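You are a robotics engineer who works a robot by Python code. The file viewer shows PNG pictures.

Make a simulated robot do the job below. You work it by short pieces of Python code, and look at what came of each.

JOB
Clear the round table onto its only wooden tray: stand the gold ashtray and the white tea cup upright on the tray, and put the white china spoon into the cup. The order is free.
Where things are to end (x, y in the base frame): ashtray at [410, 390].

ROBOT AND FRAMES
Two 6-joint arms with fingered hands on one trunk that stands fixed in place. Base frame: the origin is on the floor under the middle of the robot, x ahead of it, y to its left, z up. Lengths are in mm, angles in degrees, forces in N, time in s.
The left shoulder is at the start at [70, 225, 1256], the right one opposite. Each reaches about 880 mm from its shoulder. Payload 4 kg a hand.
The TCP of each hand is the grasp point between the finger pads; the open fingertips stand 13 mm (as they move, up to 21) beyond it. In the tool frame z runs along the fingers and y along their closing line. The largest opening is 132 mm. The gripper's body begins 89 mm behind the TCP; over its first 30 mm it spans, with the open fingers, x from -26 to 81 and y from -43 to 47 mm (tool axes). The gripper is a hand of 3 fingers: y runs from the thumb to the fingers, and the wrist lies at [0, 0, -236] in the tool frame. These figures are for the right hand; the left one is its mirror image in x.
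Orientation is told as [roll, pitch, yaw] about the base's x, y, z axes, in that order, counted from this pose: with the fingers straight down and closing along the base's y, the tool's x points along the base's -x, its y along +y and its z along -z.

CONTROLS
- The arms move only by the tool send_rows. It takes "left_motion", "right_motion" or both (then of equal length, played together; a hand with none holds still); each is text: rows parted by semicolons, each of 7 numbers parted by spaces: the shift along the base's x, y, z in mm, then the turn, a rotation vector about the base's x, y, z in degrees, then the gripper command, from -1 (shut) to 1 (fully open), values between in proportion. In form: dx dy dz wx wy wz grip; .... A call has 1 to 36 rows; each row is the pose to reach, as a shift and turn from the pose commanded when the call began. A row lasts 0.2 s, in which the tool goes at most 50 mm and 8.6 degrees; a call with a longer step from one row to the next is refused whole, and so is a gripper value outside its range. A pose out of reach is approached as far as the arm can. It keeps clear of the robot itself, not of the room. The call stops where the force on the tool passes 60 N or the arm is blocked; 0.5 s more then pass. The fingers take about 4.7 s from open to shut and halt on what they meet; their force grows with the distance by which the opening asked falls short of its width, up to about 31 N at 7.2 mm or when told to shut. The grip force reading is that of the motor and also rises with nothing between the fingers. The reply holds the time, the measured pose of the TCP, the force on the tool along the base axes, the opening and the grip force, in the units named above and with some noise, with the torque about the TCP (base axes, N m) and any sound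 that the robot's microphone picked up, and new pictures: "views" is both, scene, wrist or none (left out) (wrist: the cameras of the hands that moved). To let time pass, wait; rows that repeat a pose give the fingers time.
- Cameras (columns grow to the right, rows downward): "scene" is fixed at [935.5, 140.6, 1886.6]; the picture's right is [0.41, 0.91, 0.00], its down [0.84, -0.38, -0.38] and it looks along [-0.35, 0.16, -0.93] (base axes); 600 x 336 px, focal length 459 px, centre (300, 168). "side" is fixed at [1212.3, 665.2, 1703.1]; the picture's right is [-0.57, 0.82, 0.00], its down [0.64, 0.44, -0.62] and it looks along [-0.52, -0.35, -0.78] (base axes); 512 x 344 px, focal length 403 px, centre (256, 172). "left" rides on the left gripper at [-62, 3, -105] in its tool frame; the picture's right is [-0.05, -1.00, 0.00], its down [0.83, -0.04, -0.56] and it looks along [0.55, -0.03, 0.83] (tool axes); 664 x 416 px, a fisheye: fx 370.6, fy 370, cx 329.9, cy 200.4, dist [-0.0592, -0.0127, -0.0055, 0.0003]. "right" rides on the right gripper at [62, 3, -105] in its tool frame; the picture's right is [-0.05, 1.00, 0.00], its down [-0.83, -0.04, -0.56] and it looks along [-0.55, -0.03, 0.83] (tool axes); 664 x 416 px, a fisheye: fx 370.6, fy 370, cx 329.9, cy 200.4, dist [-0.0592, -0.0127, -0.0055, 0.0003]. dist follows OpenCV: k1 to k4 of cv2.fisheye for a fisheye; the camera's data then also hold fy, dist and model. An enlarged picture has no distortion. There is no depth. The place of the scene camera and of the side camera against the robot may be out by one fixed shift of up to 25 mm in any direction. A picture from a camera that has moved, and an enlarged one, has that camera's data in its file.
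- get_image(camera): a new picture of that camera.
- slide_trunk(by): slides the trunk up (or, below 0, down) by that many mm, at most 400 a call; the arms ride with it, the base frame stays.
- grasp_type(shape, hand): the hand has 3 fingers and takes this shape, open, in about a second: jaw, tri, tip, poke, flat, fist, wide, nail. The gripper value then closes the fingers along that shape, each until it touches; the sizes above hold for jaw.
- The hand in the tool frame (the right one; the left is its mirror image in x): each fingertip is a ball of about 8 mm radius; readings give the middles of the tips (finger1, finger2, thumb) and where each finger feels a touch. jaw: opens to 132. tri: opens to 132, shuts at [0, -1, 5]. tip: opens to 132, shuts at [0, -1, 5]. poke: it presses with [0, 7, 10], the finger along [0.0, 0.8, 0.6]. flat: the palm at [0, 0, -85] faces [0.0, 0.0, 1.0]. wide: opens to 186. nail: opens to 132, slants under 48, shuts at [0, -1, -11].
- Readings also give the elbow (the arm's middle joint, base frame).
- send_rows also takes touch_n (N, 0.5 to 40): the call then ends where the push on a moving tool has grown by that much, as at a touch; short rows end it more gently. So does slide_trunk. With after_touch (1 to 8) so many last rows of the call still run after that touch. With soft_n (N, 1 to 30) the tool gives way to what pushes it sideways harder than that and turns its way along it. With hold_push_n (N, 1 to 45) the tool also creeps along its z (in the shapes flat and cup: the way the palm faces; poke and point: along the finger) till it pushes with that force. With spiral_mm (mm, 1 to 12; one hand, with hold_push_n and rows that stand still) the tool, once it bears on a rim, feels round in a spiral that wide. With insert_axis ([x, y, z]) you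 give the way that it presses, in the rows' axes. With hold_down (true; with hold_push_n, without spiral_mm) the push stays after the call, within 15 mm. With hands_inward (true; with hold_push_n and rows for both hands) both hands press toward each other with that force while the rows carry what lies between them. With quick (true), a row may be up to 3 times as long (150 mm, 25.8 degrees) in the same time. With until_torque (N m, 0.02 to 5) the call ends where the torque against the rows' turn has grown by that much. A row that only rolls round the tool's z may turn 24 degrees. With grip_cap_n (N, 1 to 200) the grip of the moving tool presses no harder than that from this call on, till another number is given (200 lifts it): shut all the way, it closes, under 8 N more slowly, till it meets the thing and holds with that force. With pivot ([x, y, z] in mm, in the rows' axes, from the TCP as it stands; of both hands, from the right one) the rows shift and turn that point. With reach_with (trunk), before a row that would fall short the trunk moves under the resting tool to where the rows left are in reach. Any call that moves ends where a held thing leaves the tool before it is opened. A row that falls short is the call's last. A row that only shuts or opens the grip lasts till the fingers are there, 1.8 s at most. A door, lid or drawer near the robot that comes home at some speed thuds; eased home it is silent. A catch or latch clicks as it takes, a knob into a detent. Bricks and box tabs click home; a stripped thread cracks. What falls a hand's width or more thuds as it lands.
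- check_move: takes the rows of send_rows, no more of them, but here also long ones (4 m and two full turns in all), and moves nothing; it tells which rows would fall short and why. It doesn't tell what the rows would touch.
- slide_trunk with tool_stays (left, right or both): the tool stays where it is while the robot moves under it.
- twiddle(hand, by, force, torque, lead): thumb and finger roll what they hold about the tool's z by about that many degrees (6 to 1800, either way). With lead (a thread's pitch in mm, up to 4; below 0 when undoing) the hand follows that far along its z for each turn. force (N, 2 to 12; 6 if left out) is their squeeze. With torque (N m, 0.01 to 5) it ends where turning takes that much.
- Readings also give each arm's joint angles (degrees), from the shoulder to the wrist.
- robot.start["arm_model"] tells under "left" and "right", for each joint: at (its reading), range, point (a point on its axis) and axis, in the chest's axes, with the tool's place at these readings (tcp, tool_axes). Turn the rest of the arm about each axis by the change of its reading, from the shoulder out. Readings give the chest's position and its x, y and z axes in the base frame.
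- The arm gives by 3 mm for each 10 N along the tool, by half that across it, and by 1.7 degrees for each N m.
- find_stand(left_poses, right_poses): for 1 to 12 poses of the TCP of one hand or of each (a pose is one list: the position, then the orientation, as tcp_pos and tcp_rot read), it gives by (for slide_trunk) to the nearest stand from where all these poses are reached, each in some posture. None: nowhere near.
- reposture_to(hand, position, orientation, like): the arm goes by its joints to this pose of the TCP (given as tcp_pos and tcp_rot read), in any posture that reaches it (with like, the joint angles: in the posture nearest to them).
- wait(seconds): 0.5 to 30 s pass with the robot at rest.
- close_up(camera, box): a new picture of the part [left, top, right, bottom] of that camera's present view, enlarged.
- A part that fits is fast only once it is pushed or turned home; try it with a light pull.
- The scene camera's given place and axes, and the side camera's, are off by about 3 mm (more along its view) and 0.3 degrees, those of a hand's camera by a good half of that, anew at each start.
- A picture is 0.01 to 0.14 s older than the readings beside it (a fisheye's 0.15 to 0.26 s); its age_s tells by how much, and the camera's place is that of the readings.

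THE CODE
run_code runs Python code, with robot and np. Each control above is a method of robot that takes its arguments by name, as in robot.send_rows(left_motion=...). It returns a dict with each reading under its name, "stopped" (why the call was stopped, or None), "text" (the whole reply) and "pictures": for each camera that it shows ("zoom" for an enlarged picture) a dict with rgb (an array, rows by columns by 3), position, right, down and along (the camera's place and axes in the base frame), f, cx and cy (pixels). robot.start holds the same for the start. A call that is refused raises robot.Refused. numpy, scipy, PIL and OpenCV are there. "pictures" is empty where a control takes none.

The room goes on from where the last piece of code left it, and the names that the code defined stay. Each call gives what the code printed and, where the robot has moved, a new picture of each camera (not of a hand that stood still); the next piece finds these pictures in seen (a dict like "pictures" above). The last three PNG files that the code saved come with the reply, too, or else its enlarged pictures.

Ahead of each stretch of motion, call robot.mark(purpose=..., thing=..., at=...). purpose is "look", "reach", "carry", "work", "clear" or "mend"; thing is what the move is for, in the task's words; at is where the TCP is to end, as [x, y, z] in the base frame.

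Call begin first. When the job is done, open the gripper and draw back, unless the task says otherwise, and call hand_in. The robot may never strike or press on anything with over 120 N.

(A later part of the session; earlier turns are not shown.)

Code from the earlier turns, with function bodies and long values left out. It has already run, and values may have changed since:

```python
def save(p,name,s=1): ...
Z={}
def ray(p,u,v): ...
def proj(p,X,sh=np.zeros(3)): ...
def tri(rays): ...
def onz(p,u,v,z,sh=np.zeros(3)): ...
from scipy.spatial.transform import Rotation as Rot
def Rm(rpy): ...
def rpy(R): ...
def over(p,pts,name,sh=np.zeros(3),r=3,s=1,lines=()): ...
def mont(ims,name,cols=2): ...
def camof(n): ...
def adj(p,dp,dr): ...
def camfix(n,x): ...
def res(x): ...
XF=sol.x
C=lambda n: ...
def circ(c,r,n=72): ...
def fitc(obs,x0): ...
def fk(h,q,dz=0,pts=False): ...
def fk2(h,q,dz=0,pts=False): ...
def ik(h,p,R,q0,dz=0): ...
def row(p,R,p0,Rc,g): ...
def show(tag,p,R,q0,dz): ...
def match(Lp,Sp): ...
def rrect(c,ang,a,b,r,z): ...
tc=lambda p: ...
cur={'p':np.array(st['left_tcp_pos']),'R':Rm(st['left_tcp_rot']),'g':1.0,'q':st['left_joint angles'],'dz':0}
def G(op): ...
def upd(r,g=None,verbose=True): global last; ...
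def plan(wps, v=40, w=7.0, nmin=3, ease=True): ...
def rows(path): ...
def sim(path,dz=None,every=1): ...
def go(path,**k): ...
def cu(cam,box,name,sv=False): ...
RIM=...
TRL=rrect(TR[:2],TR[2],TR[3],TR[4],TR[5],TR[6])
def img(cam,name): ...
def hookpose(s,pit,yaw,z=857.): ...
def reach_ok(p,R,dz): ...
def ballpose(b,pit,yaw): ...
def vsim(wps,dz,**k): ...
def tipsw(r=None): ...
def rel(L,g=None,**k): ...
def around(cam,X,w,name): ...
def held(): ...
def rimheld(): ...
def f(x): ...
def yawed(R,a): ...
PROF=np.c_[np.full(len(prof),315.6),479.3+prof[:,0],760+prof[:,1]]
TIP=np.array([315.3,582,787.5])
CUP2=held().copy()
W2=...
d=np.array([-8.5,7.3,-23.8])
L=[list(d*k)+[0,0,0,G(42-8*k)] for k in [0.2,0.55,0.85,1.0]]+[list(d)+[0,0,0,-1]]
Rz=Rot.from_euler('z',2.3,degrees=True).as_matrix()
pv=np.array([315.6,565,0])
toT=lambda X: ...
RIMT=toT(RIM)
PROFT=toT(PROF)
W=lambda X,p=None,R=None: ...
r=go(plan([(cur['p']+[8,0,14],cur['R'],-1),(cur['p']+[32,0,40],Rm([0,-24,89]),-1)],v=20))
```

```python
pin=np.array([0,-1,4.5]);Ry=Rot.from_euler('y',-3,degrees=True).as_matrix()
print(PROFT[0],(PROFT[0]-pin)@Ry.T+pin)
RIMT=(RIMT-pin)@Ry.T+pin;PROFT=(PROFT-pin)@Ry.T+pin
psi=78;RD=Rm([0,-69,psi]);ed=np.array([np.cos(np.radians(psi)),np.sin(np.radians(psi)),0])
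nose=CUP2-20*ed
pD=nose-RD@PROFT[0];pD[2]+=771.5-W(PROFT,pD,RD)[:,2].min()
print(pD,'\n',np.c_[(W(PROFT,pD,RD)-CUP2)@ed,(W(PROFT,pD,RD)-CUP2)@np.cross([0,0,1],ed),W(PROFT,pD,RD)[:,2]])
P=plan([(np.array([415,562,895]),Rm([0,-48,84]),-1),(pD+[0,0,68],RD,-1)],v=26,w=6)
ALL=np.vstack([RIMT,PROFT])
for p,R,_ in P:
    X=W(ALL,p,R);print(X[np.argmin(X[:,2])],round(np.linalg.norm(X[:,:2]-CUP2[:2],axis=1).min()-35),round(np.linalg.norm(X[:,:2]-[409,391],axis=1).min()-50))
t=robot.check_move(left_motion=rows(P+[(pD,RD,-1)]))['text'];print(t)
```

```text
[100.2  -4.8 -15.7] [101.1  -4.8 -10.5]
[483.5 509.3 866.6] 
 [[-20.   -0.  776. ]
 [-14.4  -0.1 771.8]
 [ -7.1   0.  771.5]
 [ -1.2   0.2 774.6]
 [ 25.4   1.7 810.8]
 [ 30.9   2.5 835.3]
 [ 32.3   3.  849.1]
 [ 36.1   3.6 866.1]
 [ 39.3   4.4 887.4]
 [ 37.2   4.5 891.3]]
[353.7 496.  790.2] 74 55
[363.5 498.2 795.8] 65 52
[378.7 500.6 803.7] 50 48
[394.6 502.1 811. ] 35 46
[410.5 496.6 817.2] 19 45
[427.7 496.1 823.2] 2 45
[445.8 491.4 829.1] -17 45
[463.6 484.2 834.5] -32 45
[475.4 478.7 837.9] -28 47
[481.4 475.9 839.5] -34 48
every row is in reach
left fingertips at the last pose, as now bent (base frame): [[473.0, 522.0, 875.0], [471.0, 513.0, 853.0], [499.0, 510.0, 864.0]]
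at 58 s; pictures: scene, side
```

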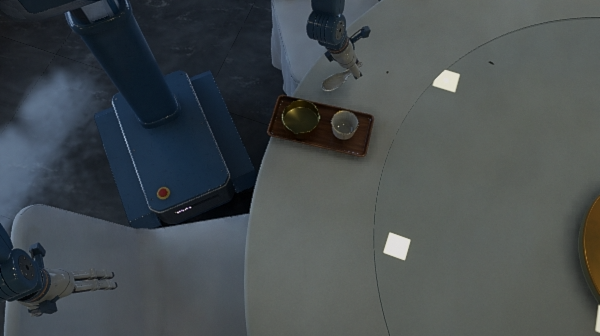

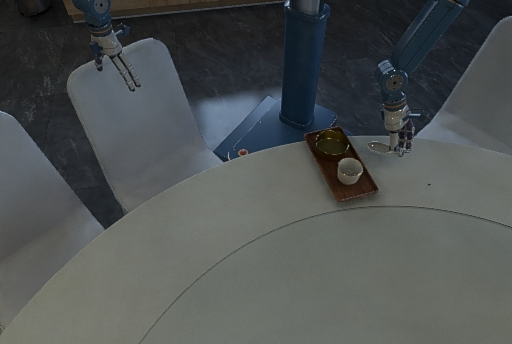

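```python
pD=pD-1.0*np.cross([0,0,1],ed)
P=plan([(np.array([412,562,918]),Rm([0,-48,84]),-1),(pD+[0,0,68],RD,-1)],v=26,w=6)
for p,R,_ in P:
    X=W(ALL,p,R);print(X[np.argmin(X[:,2])],round(np.linalg.norm(X[:,:2]-CUP2[:2],axis=1).min()-35))
t=robot.check_move(left_motion=rows(P+[(pD,RD,-1)]))['text'];print(t);sim(P,every=2)
if t.startswith('every'):
    r=go(P)
    img('left','l_17');cu('left',[210,176,450,416],'l_17z')
    around('side',[483,490,850],36,'si_17');around('scene',[483,490,850],36,'sc_17')
    L=[circ(CUP2,35.2)]
    mont([over(Z['l_17z'],W(RIMT),None,r=2,lines=L),over(C('si_17'),W(RIMT),None,r=2,lines=L),over(C('sc_17'),W(RIMT),None,r=2,lines=L)],'m.png',3)
```

```text
[352.  495.6 792.4] 76
[358.5 497.5 802.3] 70
[369.5 499.7 816.3] 59
[382.3 501.3 828.9] 47
[396.5 495.8 838. ] 32
[411.9 497.  841.2] 17
[428.3 495.5 841.9] 1
[446.1 490.6 842.2] -18
[464.2 483.5 841.5] -31
[476.3 478.3 840.3] -29
[482.3 475.7 839.5] -34
every row is in reach
left fingertips at the last pose, as now bent (base frame): [[474.0, 521.0, 875.0], [472.0, 513.0, 853.0], [500.0, 510.0, 864.0]]
0 [349.3 578.7 840.5] [  0.4 -25.5  88.6] q [124.5  72.9   0.  106.1  52.2  49.4  51.5] 0.0
2 [368.6 575.9 874.8] [  0.  -33.   87.2] q [126.3  68.1   0.  110.5  48.6  57.4  57.8] 0.0
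4 [397.8 567.1 909.4] [ -0.1 -43.3  85.1] q [122.1  52.9   0.  113.   49.2  62.2  70.4] 0.0
6 [430.8 552.4 925.1] [ -0.4 -53.9  82.6] q [114.5  35.7   0.  111.   53.2  65.4  82. ] 0.0
8 [466.8 524.7 933.5] [ -0.4 -64.2  79.8] q [107.2  20.1   0.  106.2  60.7  69.5  88.2] 0.0
10 [484.5 509.1 934.6] [  0. -69.  78.] q [103.7  13.9   0.  102.5  64.8  71.8  88.9] 0.0
time: 60.8
left_tcp_pos: [485.3, 508.8, 933.7]
left_tcp_rot: [-0.6, -68.5, 77.7]
left_wrist_force: [-0.4, 0.5, -0.8]
left_torque: [-0.02, 0.02, 0.0]
left_opening: 11.3
left_grip_force: 9.0
left_shape: jaw
left_fingertips: [[-11.9, 12.2, 5.0], [11.9, 13.2, 5.1], [-0.5, -15.1, 4.2]]
left_touch: [[-10.6, 7.2, 2.4], [12.3, 7.4, 4.0], [0.4, -8.8, 3.9]]
left_joint angles: [103.9, 14.3, 0.0, 103.2, 63.3, 71.8, 89.6]
left_elbow: [379.9, 306.3, 1346.4]
right_tcp_pos: [659.3, -225.8, 939.1]
left joints allow a turn about the tool's z of: [250.0, -80.0]
trunk travel left (down, up): [-832.0, 8.0]
chest position: [25.6, -0.1, 1298.7]
chest axes: [[0.9998, 0.0, -0.0193], [0.0, 1.0, -0.0001], [0.0193, 0.0001, 0.9998]]
at 61 s; pictures: scene, left, side, m.png
```

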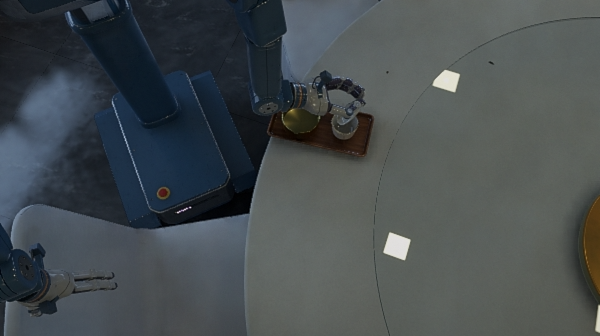

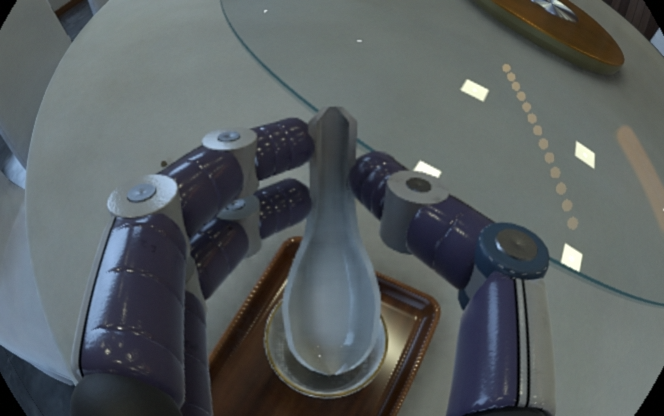

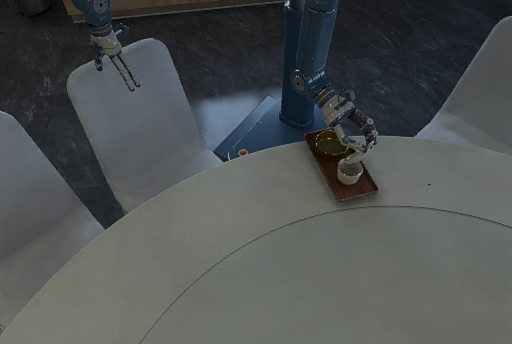

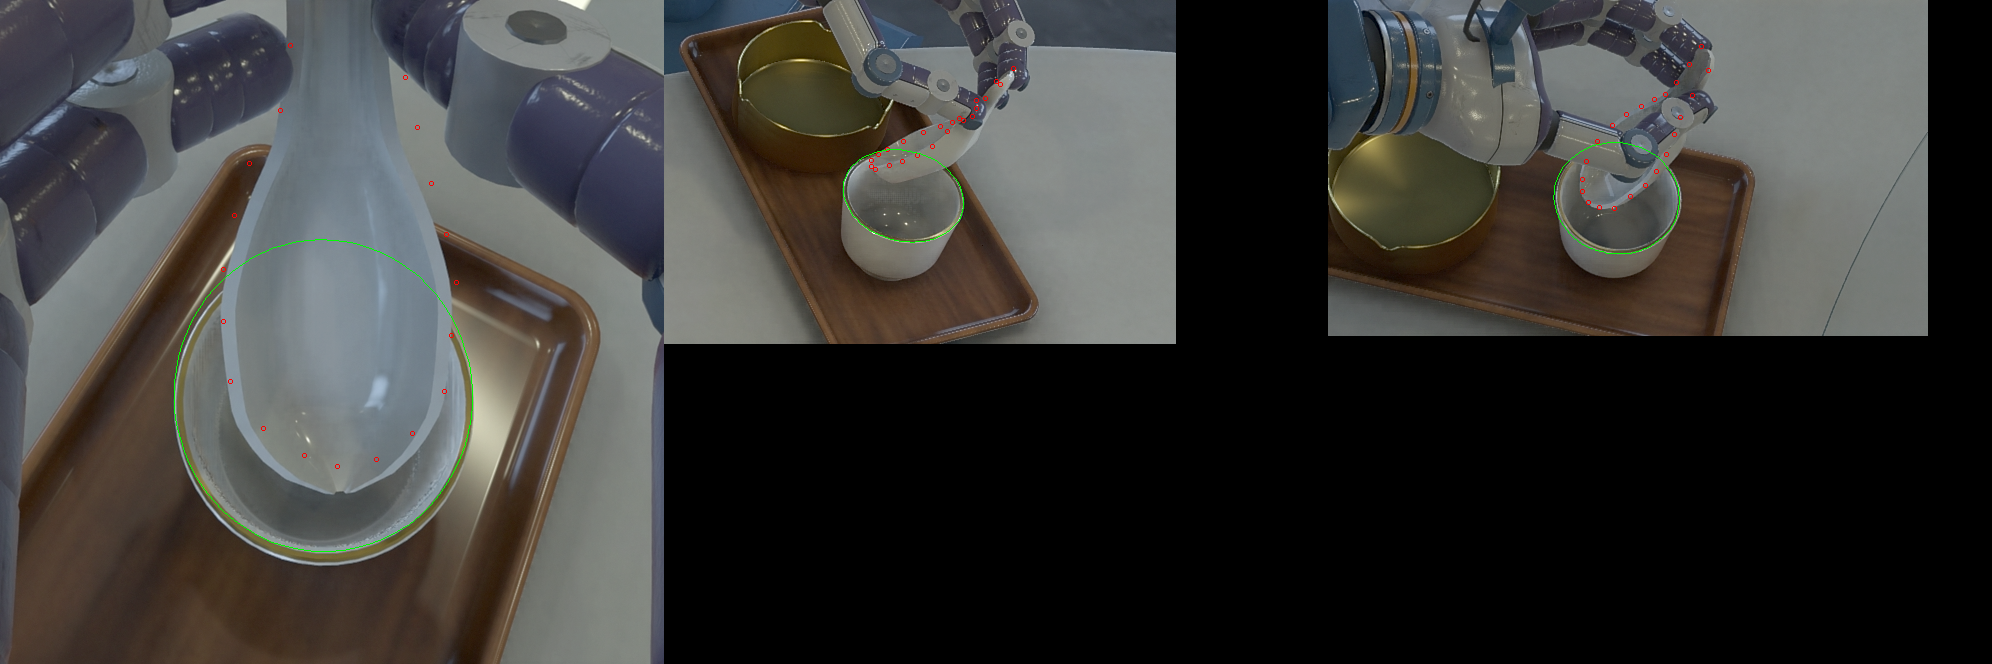

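```python
D=list(range(5,56,5))+[58.5,61,63,64.5,66,67]
lat=np.cross([0,0,1],ed)
r=rel([list((1.0*lat-0.5*ed)[:2]*min(1,d/20))+[-d] for d in D],touch_n=1.5)
def look3(tag):
    img('left','l_'+tag);cu('left',[210,176,450,416],'l_'+tag+'z')
    around('side',[483,490,830],30,'si_'+tag);around('scene',[483,490,830],30,'sc_'+tag)
    L=[circ(CUP2,35.2)]
    mont([over(Z['l_'+tag+'z'],W(RIMT),None,r=2,lines=L),over(C('si_'+tag),[],None,r=2,s=1.3,lines=L),over(C('sc_'+tag),[],None,r=2,s=1.1,lines=L)],'m.png',3)
look3('18');print(W(PROFT))
```

```text
time: 64.7
left_tcp_pos: [483.9, 509.1, 870.1]
left_tcp_rot: [-0.5, -68.5, 77.6]
left_wrist_force: [-0.5, 0.4, 0.6]
left_torque: [0.03, -0.02, 0.03]
left_opening: 10.5
left_grip_force: 8.7
left_shape: jaw
left_fingertips: [[-11.9, 12.2, 5.0], [11.9, 13.2, 5.1], [-0.5, -15.1, 4.2]]
left_touch: [[-11.0, 7.1, 3.0], [12.1, 7.2, 3.9], [1.3, -8.5, 4.5]]
left_joint angles: [92.3, 11.8, 0.0, 92.3, 64.9, 69.3, 91.2]
left_elbow: [387.5, 293.1, 1282.7]
right_tcp_pos: [659.2, -225.8, 938.9]
left joints allow a turn about the tool's z of: [260.0, -80.0]
trunk travel left (down, up): [-832.0, 8.0]
chest position: [25.7, 0.0, 1298.7]
chest axes: [[0.9998, 0.0, -0.0194], [0.0, 1.0, -0.0001], [0.0194, 0.0001, 0.9998]]
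stopped in row 17 (left hand): the force on the tool changed by as much as was asked; the commanded pose now lies on the row's line, as far along as the tool got
[[478.5 462.4 779.9]
 [479.8 467.8 775.7]
 [481.3 474.9 775.3]
 [482.5 480.7 778.3]
 [486.9 507.3 814.4]
 [487.3 513.1 838.8]
 [487.1 514.7 852.6]
 [487.3 518.7 869.6]
 [487.3 522.2 890.8]
 [486.7 520.2 894.8]]
at 65 s; pictures: scene, left, side, m.png
```

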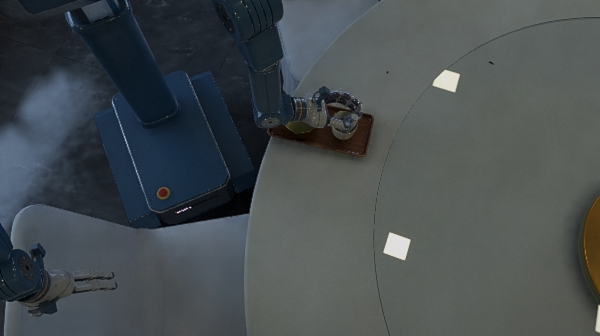

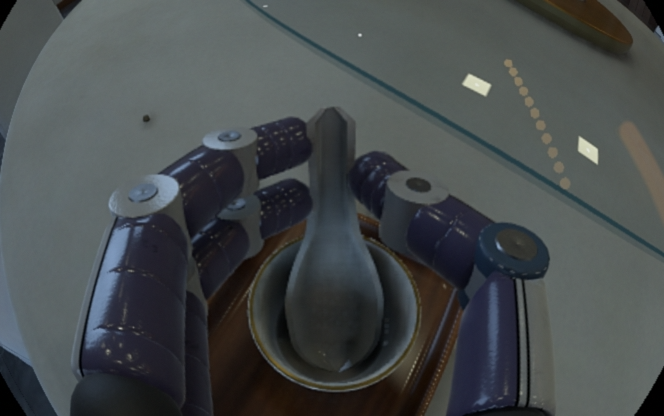

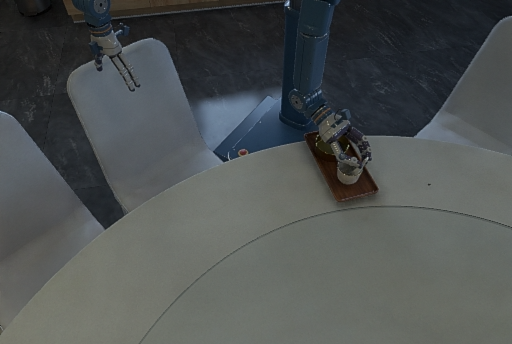

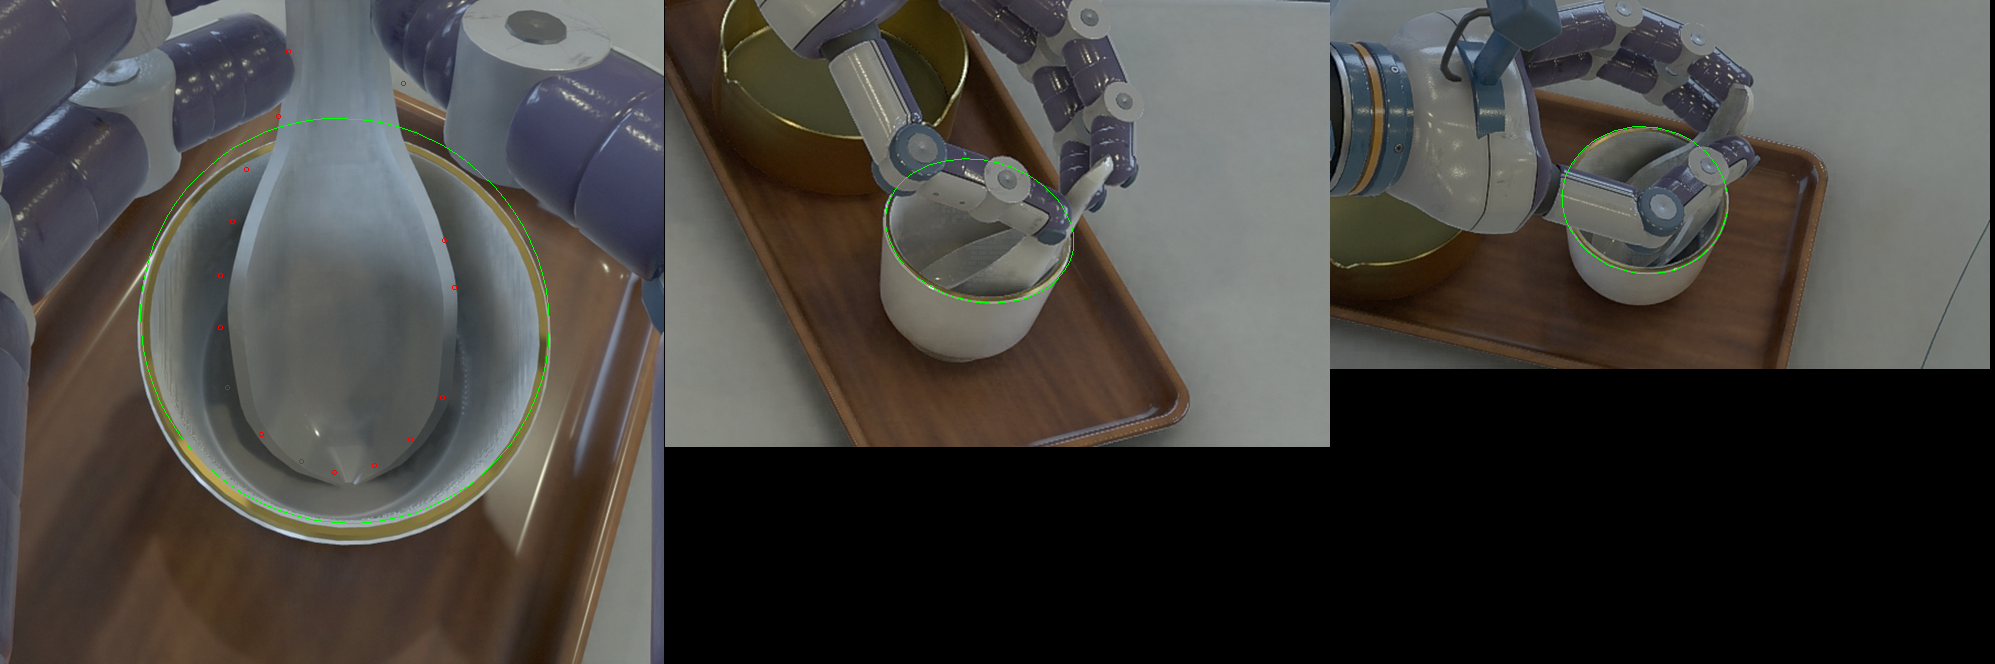

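```python
END=cur['p']-95*ed+[0,0,115]
robot.mark(purpose='clear',thing='white china spoon',at=[round(float(x)) for x in END])
r=rel([[0,0,0,0,0,0,G(50)]])
look3('19')
```

```text
time: 65.8
left_tcp_pos: [483.9, 509.0, 870.4]
left_tcp_rot: [-0.6, -68.5, 77.7]
left_wrist_force: [0.4, -0.5, 1.2]
left_mean force: [0.17, -0.03, -0.09]
left_torque: [-0.03, 0.01, 0.0]
left_opening: 48.9
left_grip_force: 0.0
left_shape: jaw
left_fingertips: [[-11.7, 32.7, 4.7], [12.4, 32.6, 5.2], [0.3, -33.3, 4.1]]
left_joint angles: [92.3, 11.8, 0.0, 92.3, 64.9, 69.3, 91.2]
left_elbow: [387.5, 293.1, 1282.7]
right_tcp_pos: [659.2, -225.9, 939.0]
left joints allow a turn about the tool's z of: [260.0, -80.0]
trunk travel left (down, up): [-832.0, 8.0]
chest position: [25.6, -0.2, 1298.7]
chest axes: [[0.9998, 0.0, -0.0193], [0.0, 1.0, 0.0], [0.0193, 0.0, 0.9998]]
at 66 s; pictures: scene, left, side, m.png
```

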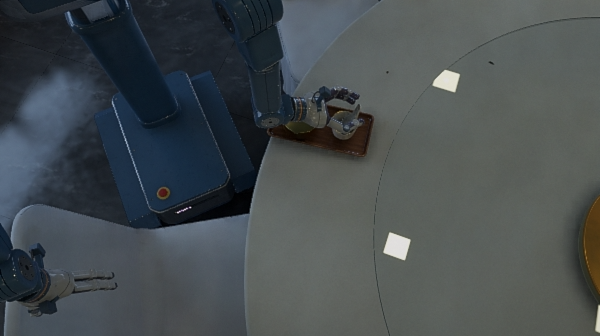

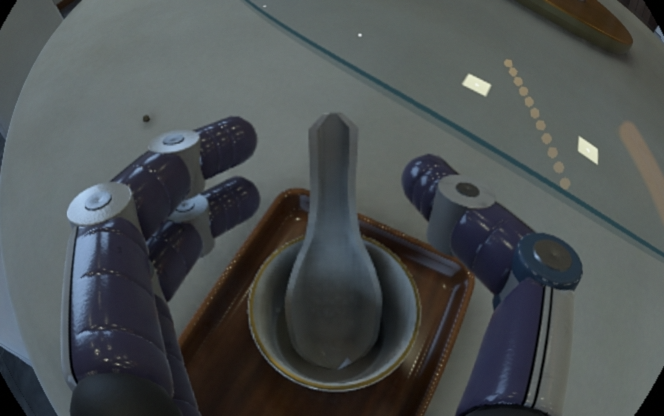

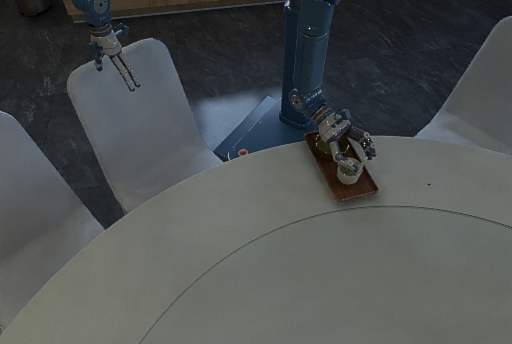

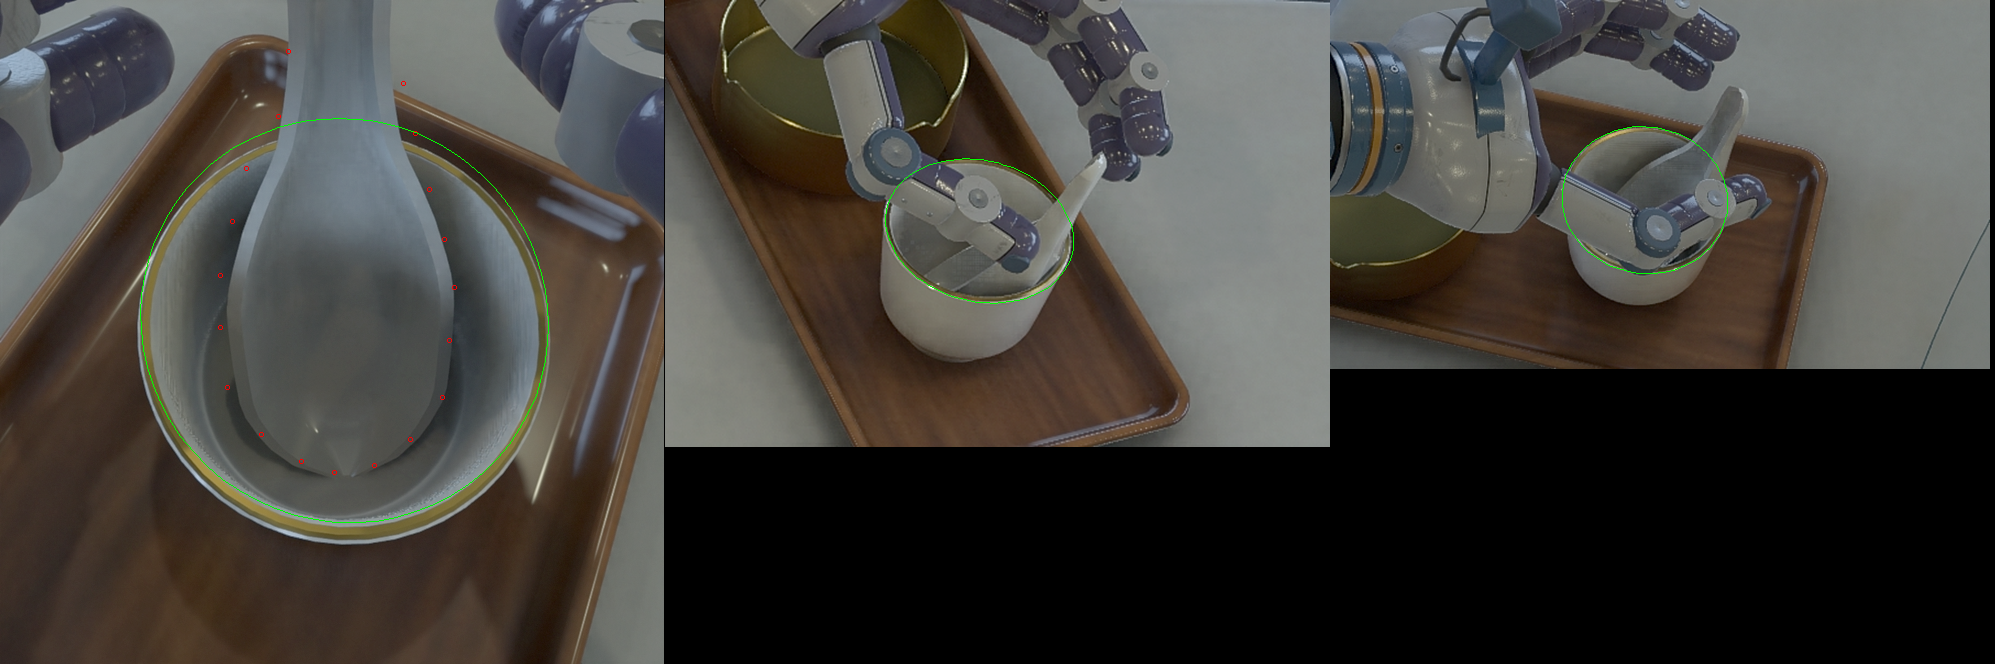

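```python
END=cur['p']-110*ed+[0,0,135]
P=plan([(cur['p']-40*ed+[0,0,35],cur['R'],G(80)),(END,Rm([0,-60,72]),1)],v=18)
t=robot.check_move(left_motion=rows(P))['text'];print(t)
if t.startswith('every'):
    r=go(P)
    around('scene',[445,440,800],50,'sc_e');around('side',[445,440,800],46,'si_e');img('left','l_e')
    L=[TRL,circ([410,390,805],50.2),circ(CUP2,35.2)]
    mont([over(C(n),[[410,390,769]],None,s=1.6,lines=L) for n in ['sc_e','si_e']],'m.png')
```

```text
every row is in reach
left fingertips at the last pose, as now bent (base frame): [[432.0, 422.0, 1012.0], [428.0, 411.0, 991.0], [494.0, 396.0, 1002.0]]
time: 69.2
left_tcp_pos: [460.3, 401.8, 1005.3]
left_tcp_rot: [0.9, -60.5, 71.4]
left_wrist_force: [-0.2, 0.4, 0.9]
left_torque: [-0.03, -0.01, 0.02]
left_opening: 131.7
left_grip_force: 0.1
left_shape: jaw
left_fingertips: [[-12.4, 74.1, 5.2], [11.9, 74.4, 5.1], [0.4, -74.9, 3.4]]
left_joint angles: [122.6, -6.3, 0.0, 124.4, 75.4, 58.0, 93.9]
left_elbow: [354.9, 192.7, 1448.4]
right_tcp_pos: [659.1, -225.9, 939.1]
left joints allow a turn about the tool's z of: [260.0, -80.0]
trunk travel left (down, up): [-832.0, 8.0]
chest position: [25.6, -0.2, 1298.7]
chest axes: [[0.9998, 0.0, -0.0192], [0.0, 1.0, 0.0], [0.0192, 0.0, 0.9998]]
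at 69 s; pictures: scene, left, side, m.png
```

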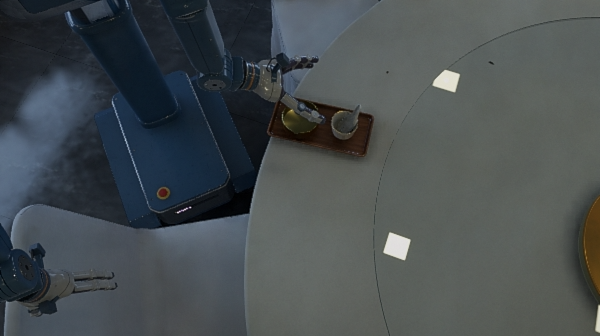

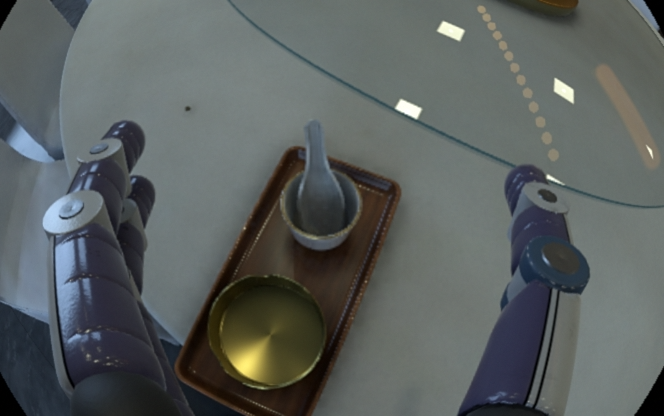

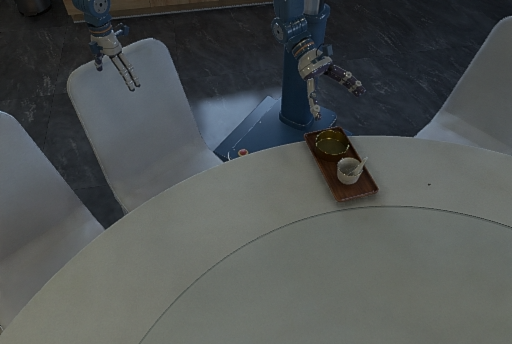

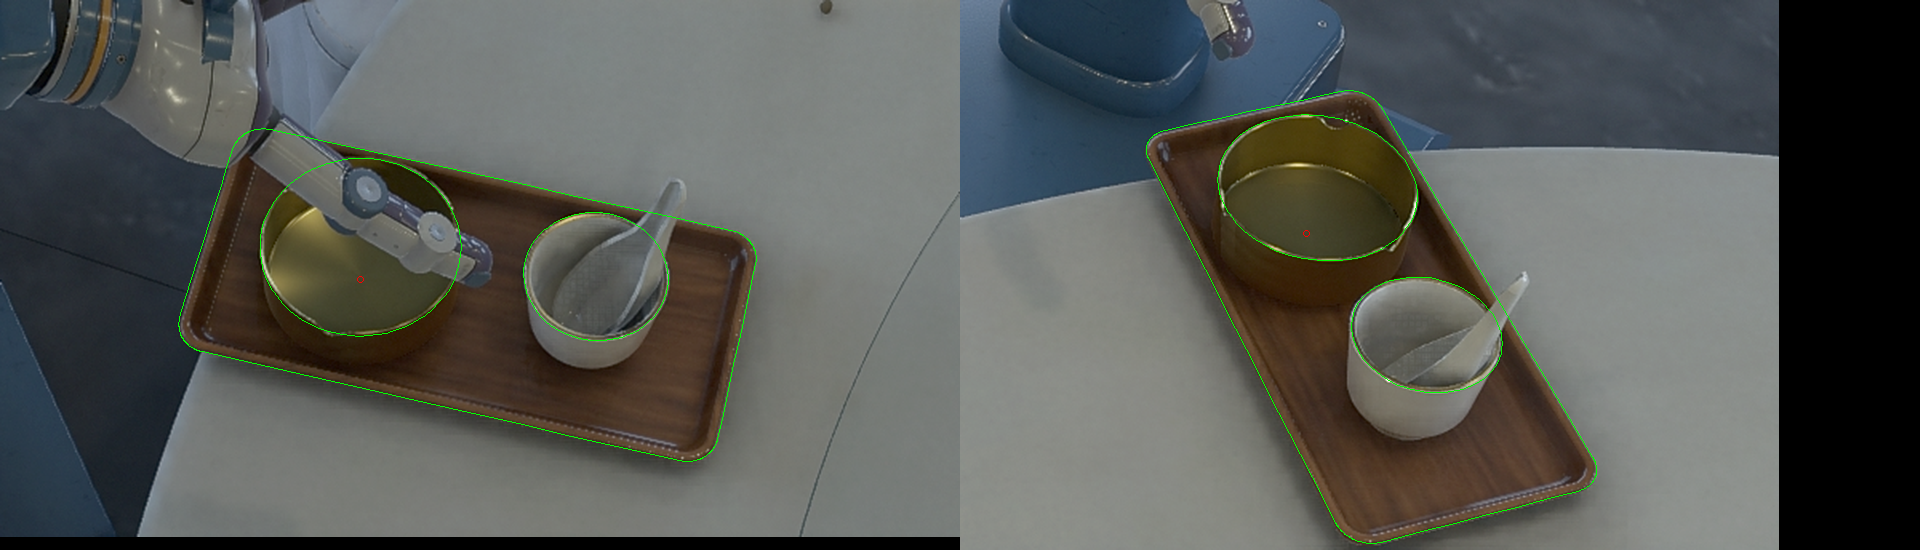

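Request:
hand_in()

```text
Handed in.
```

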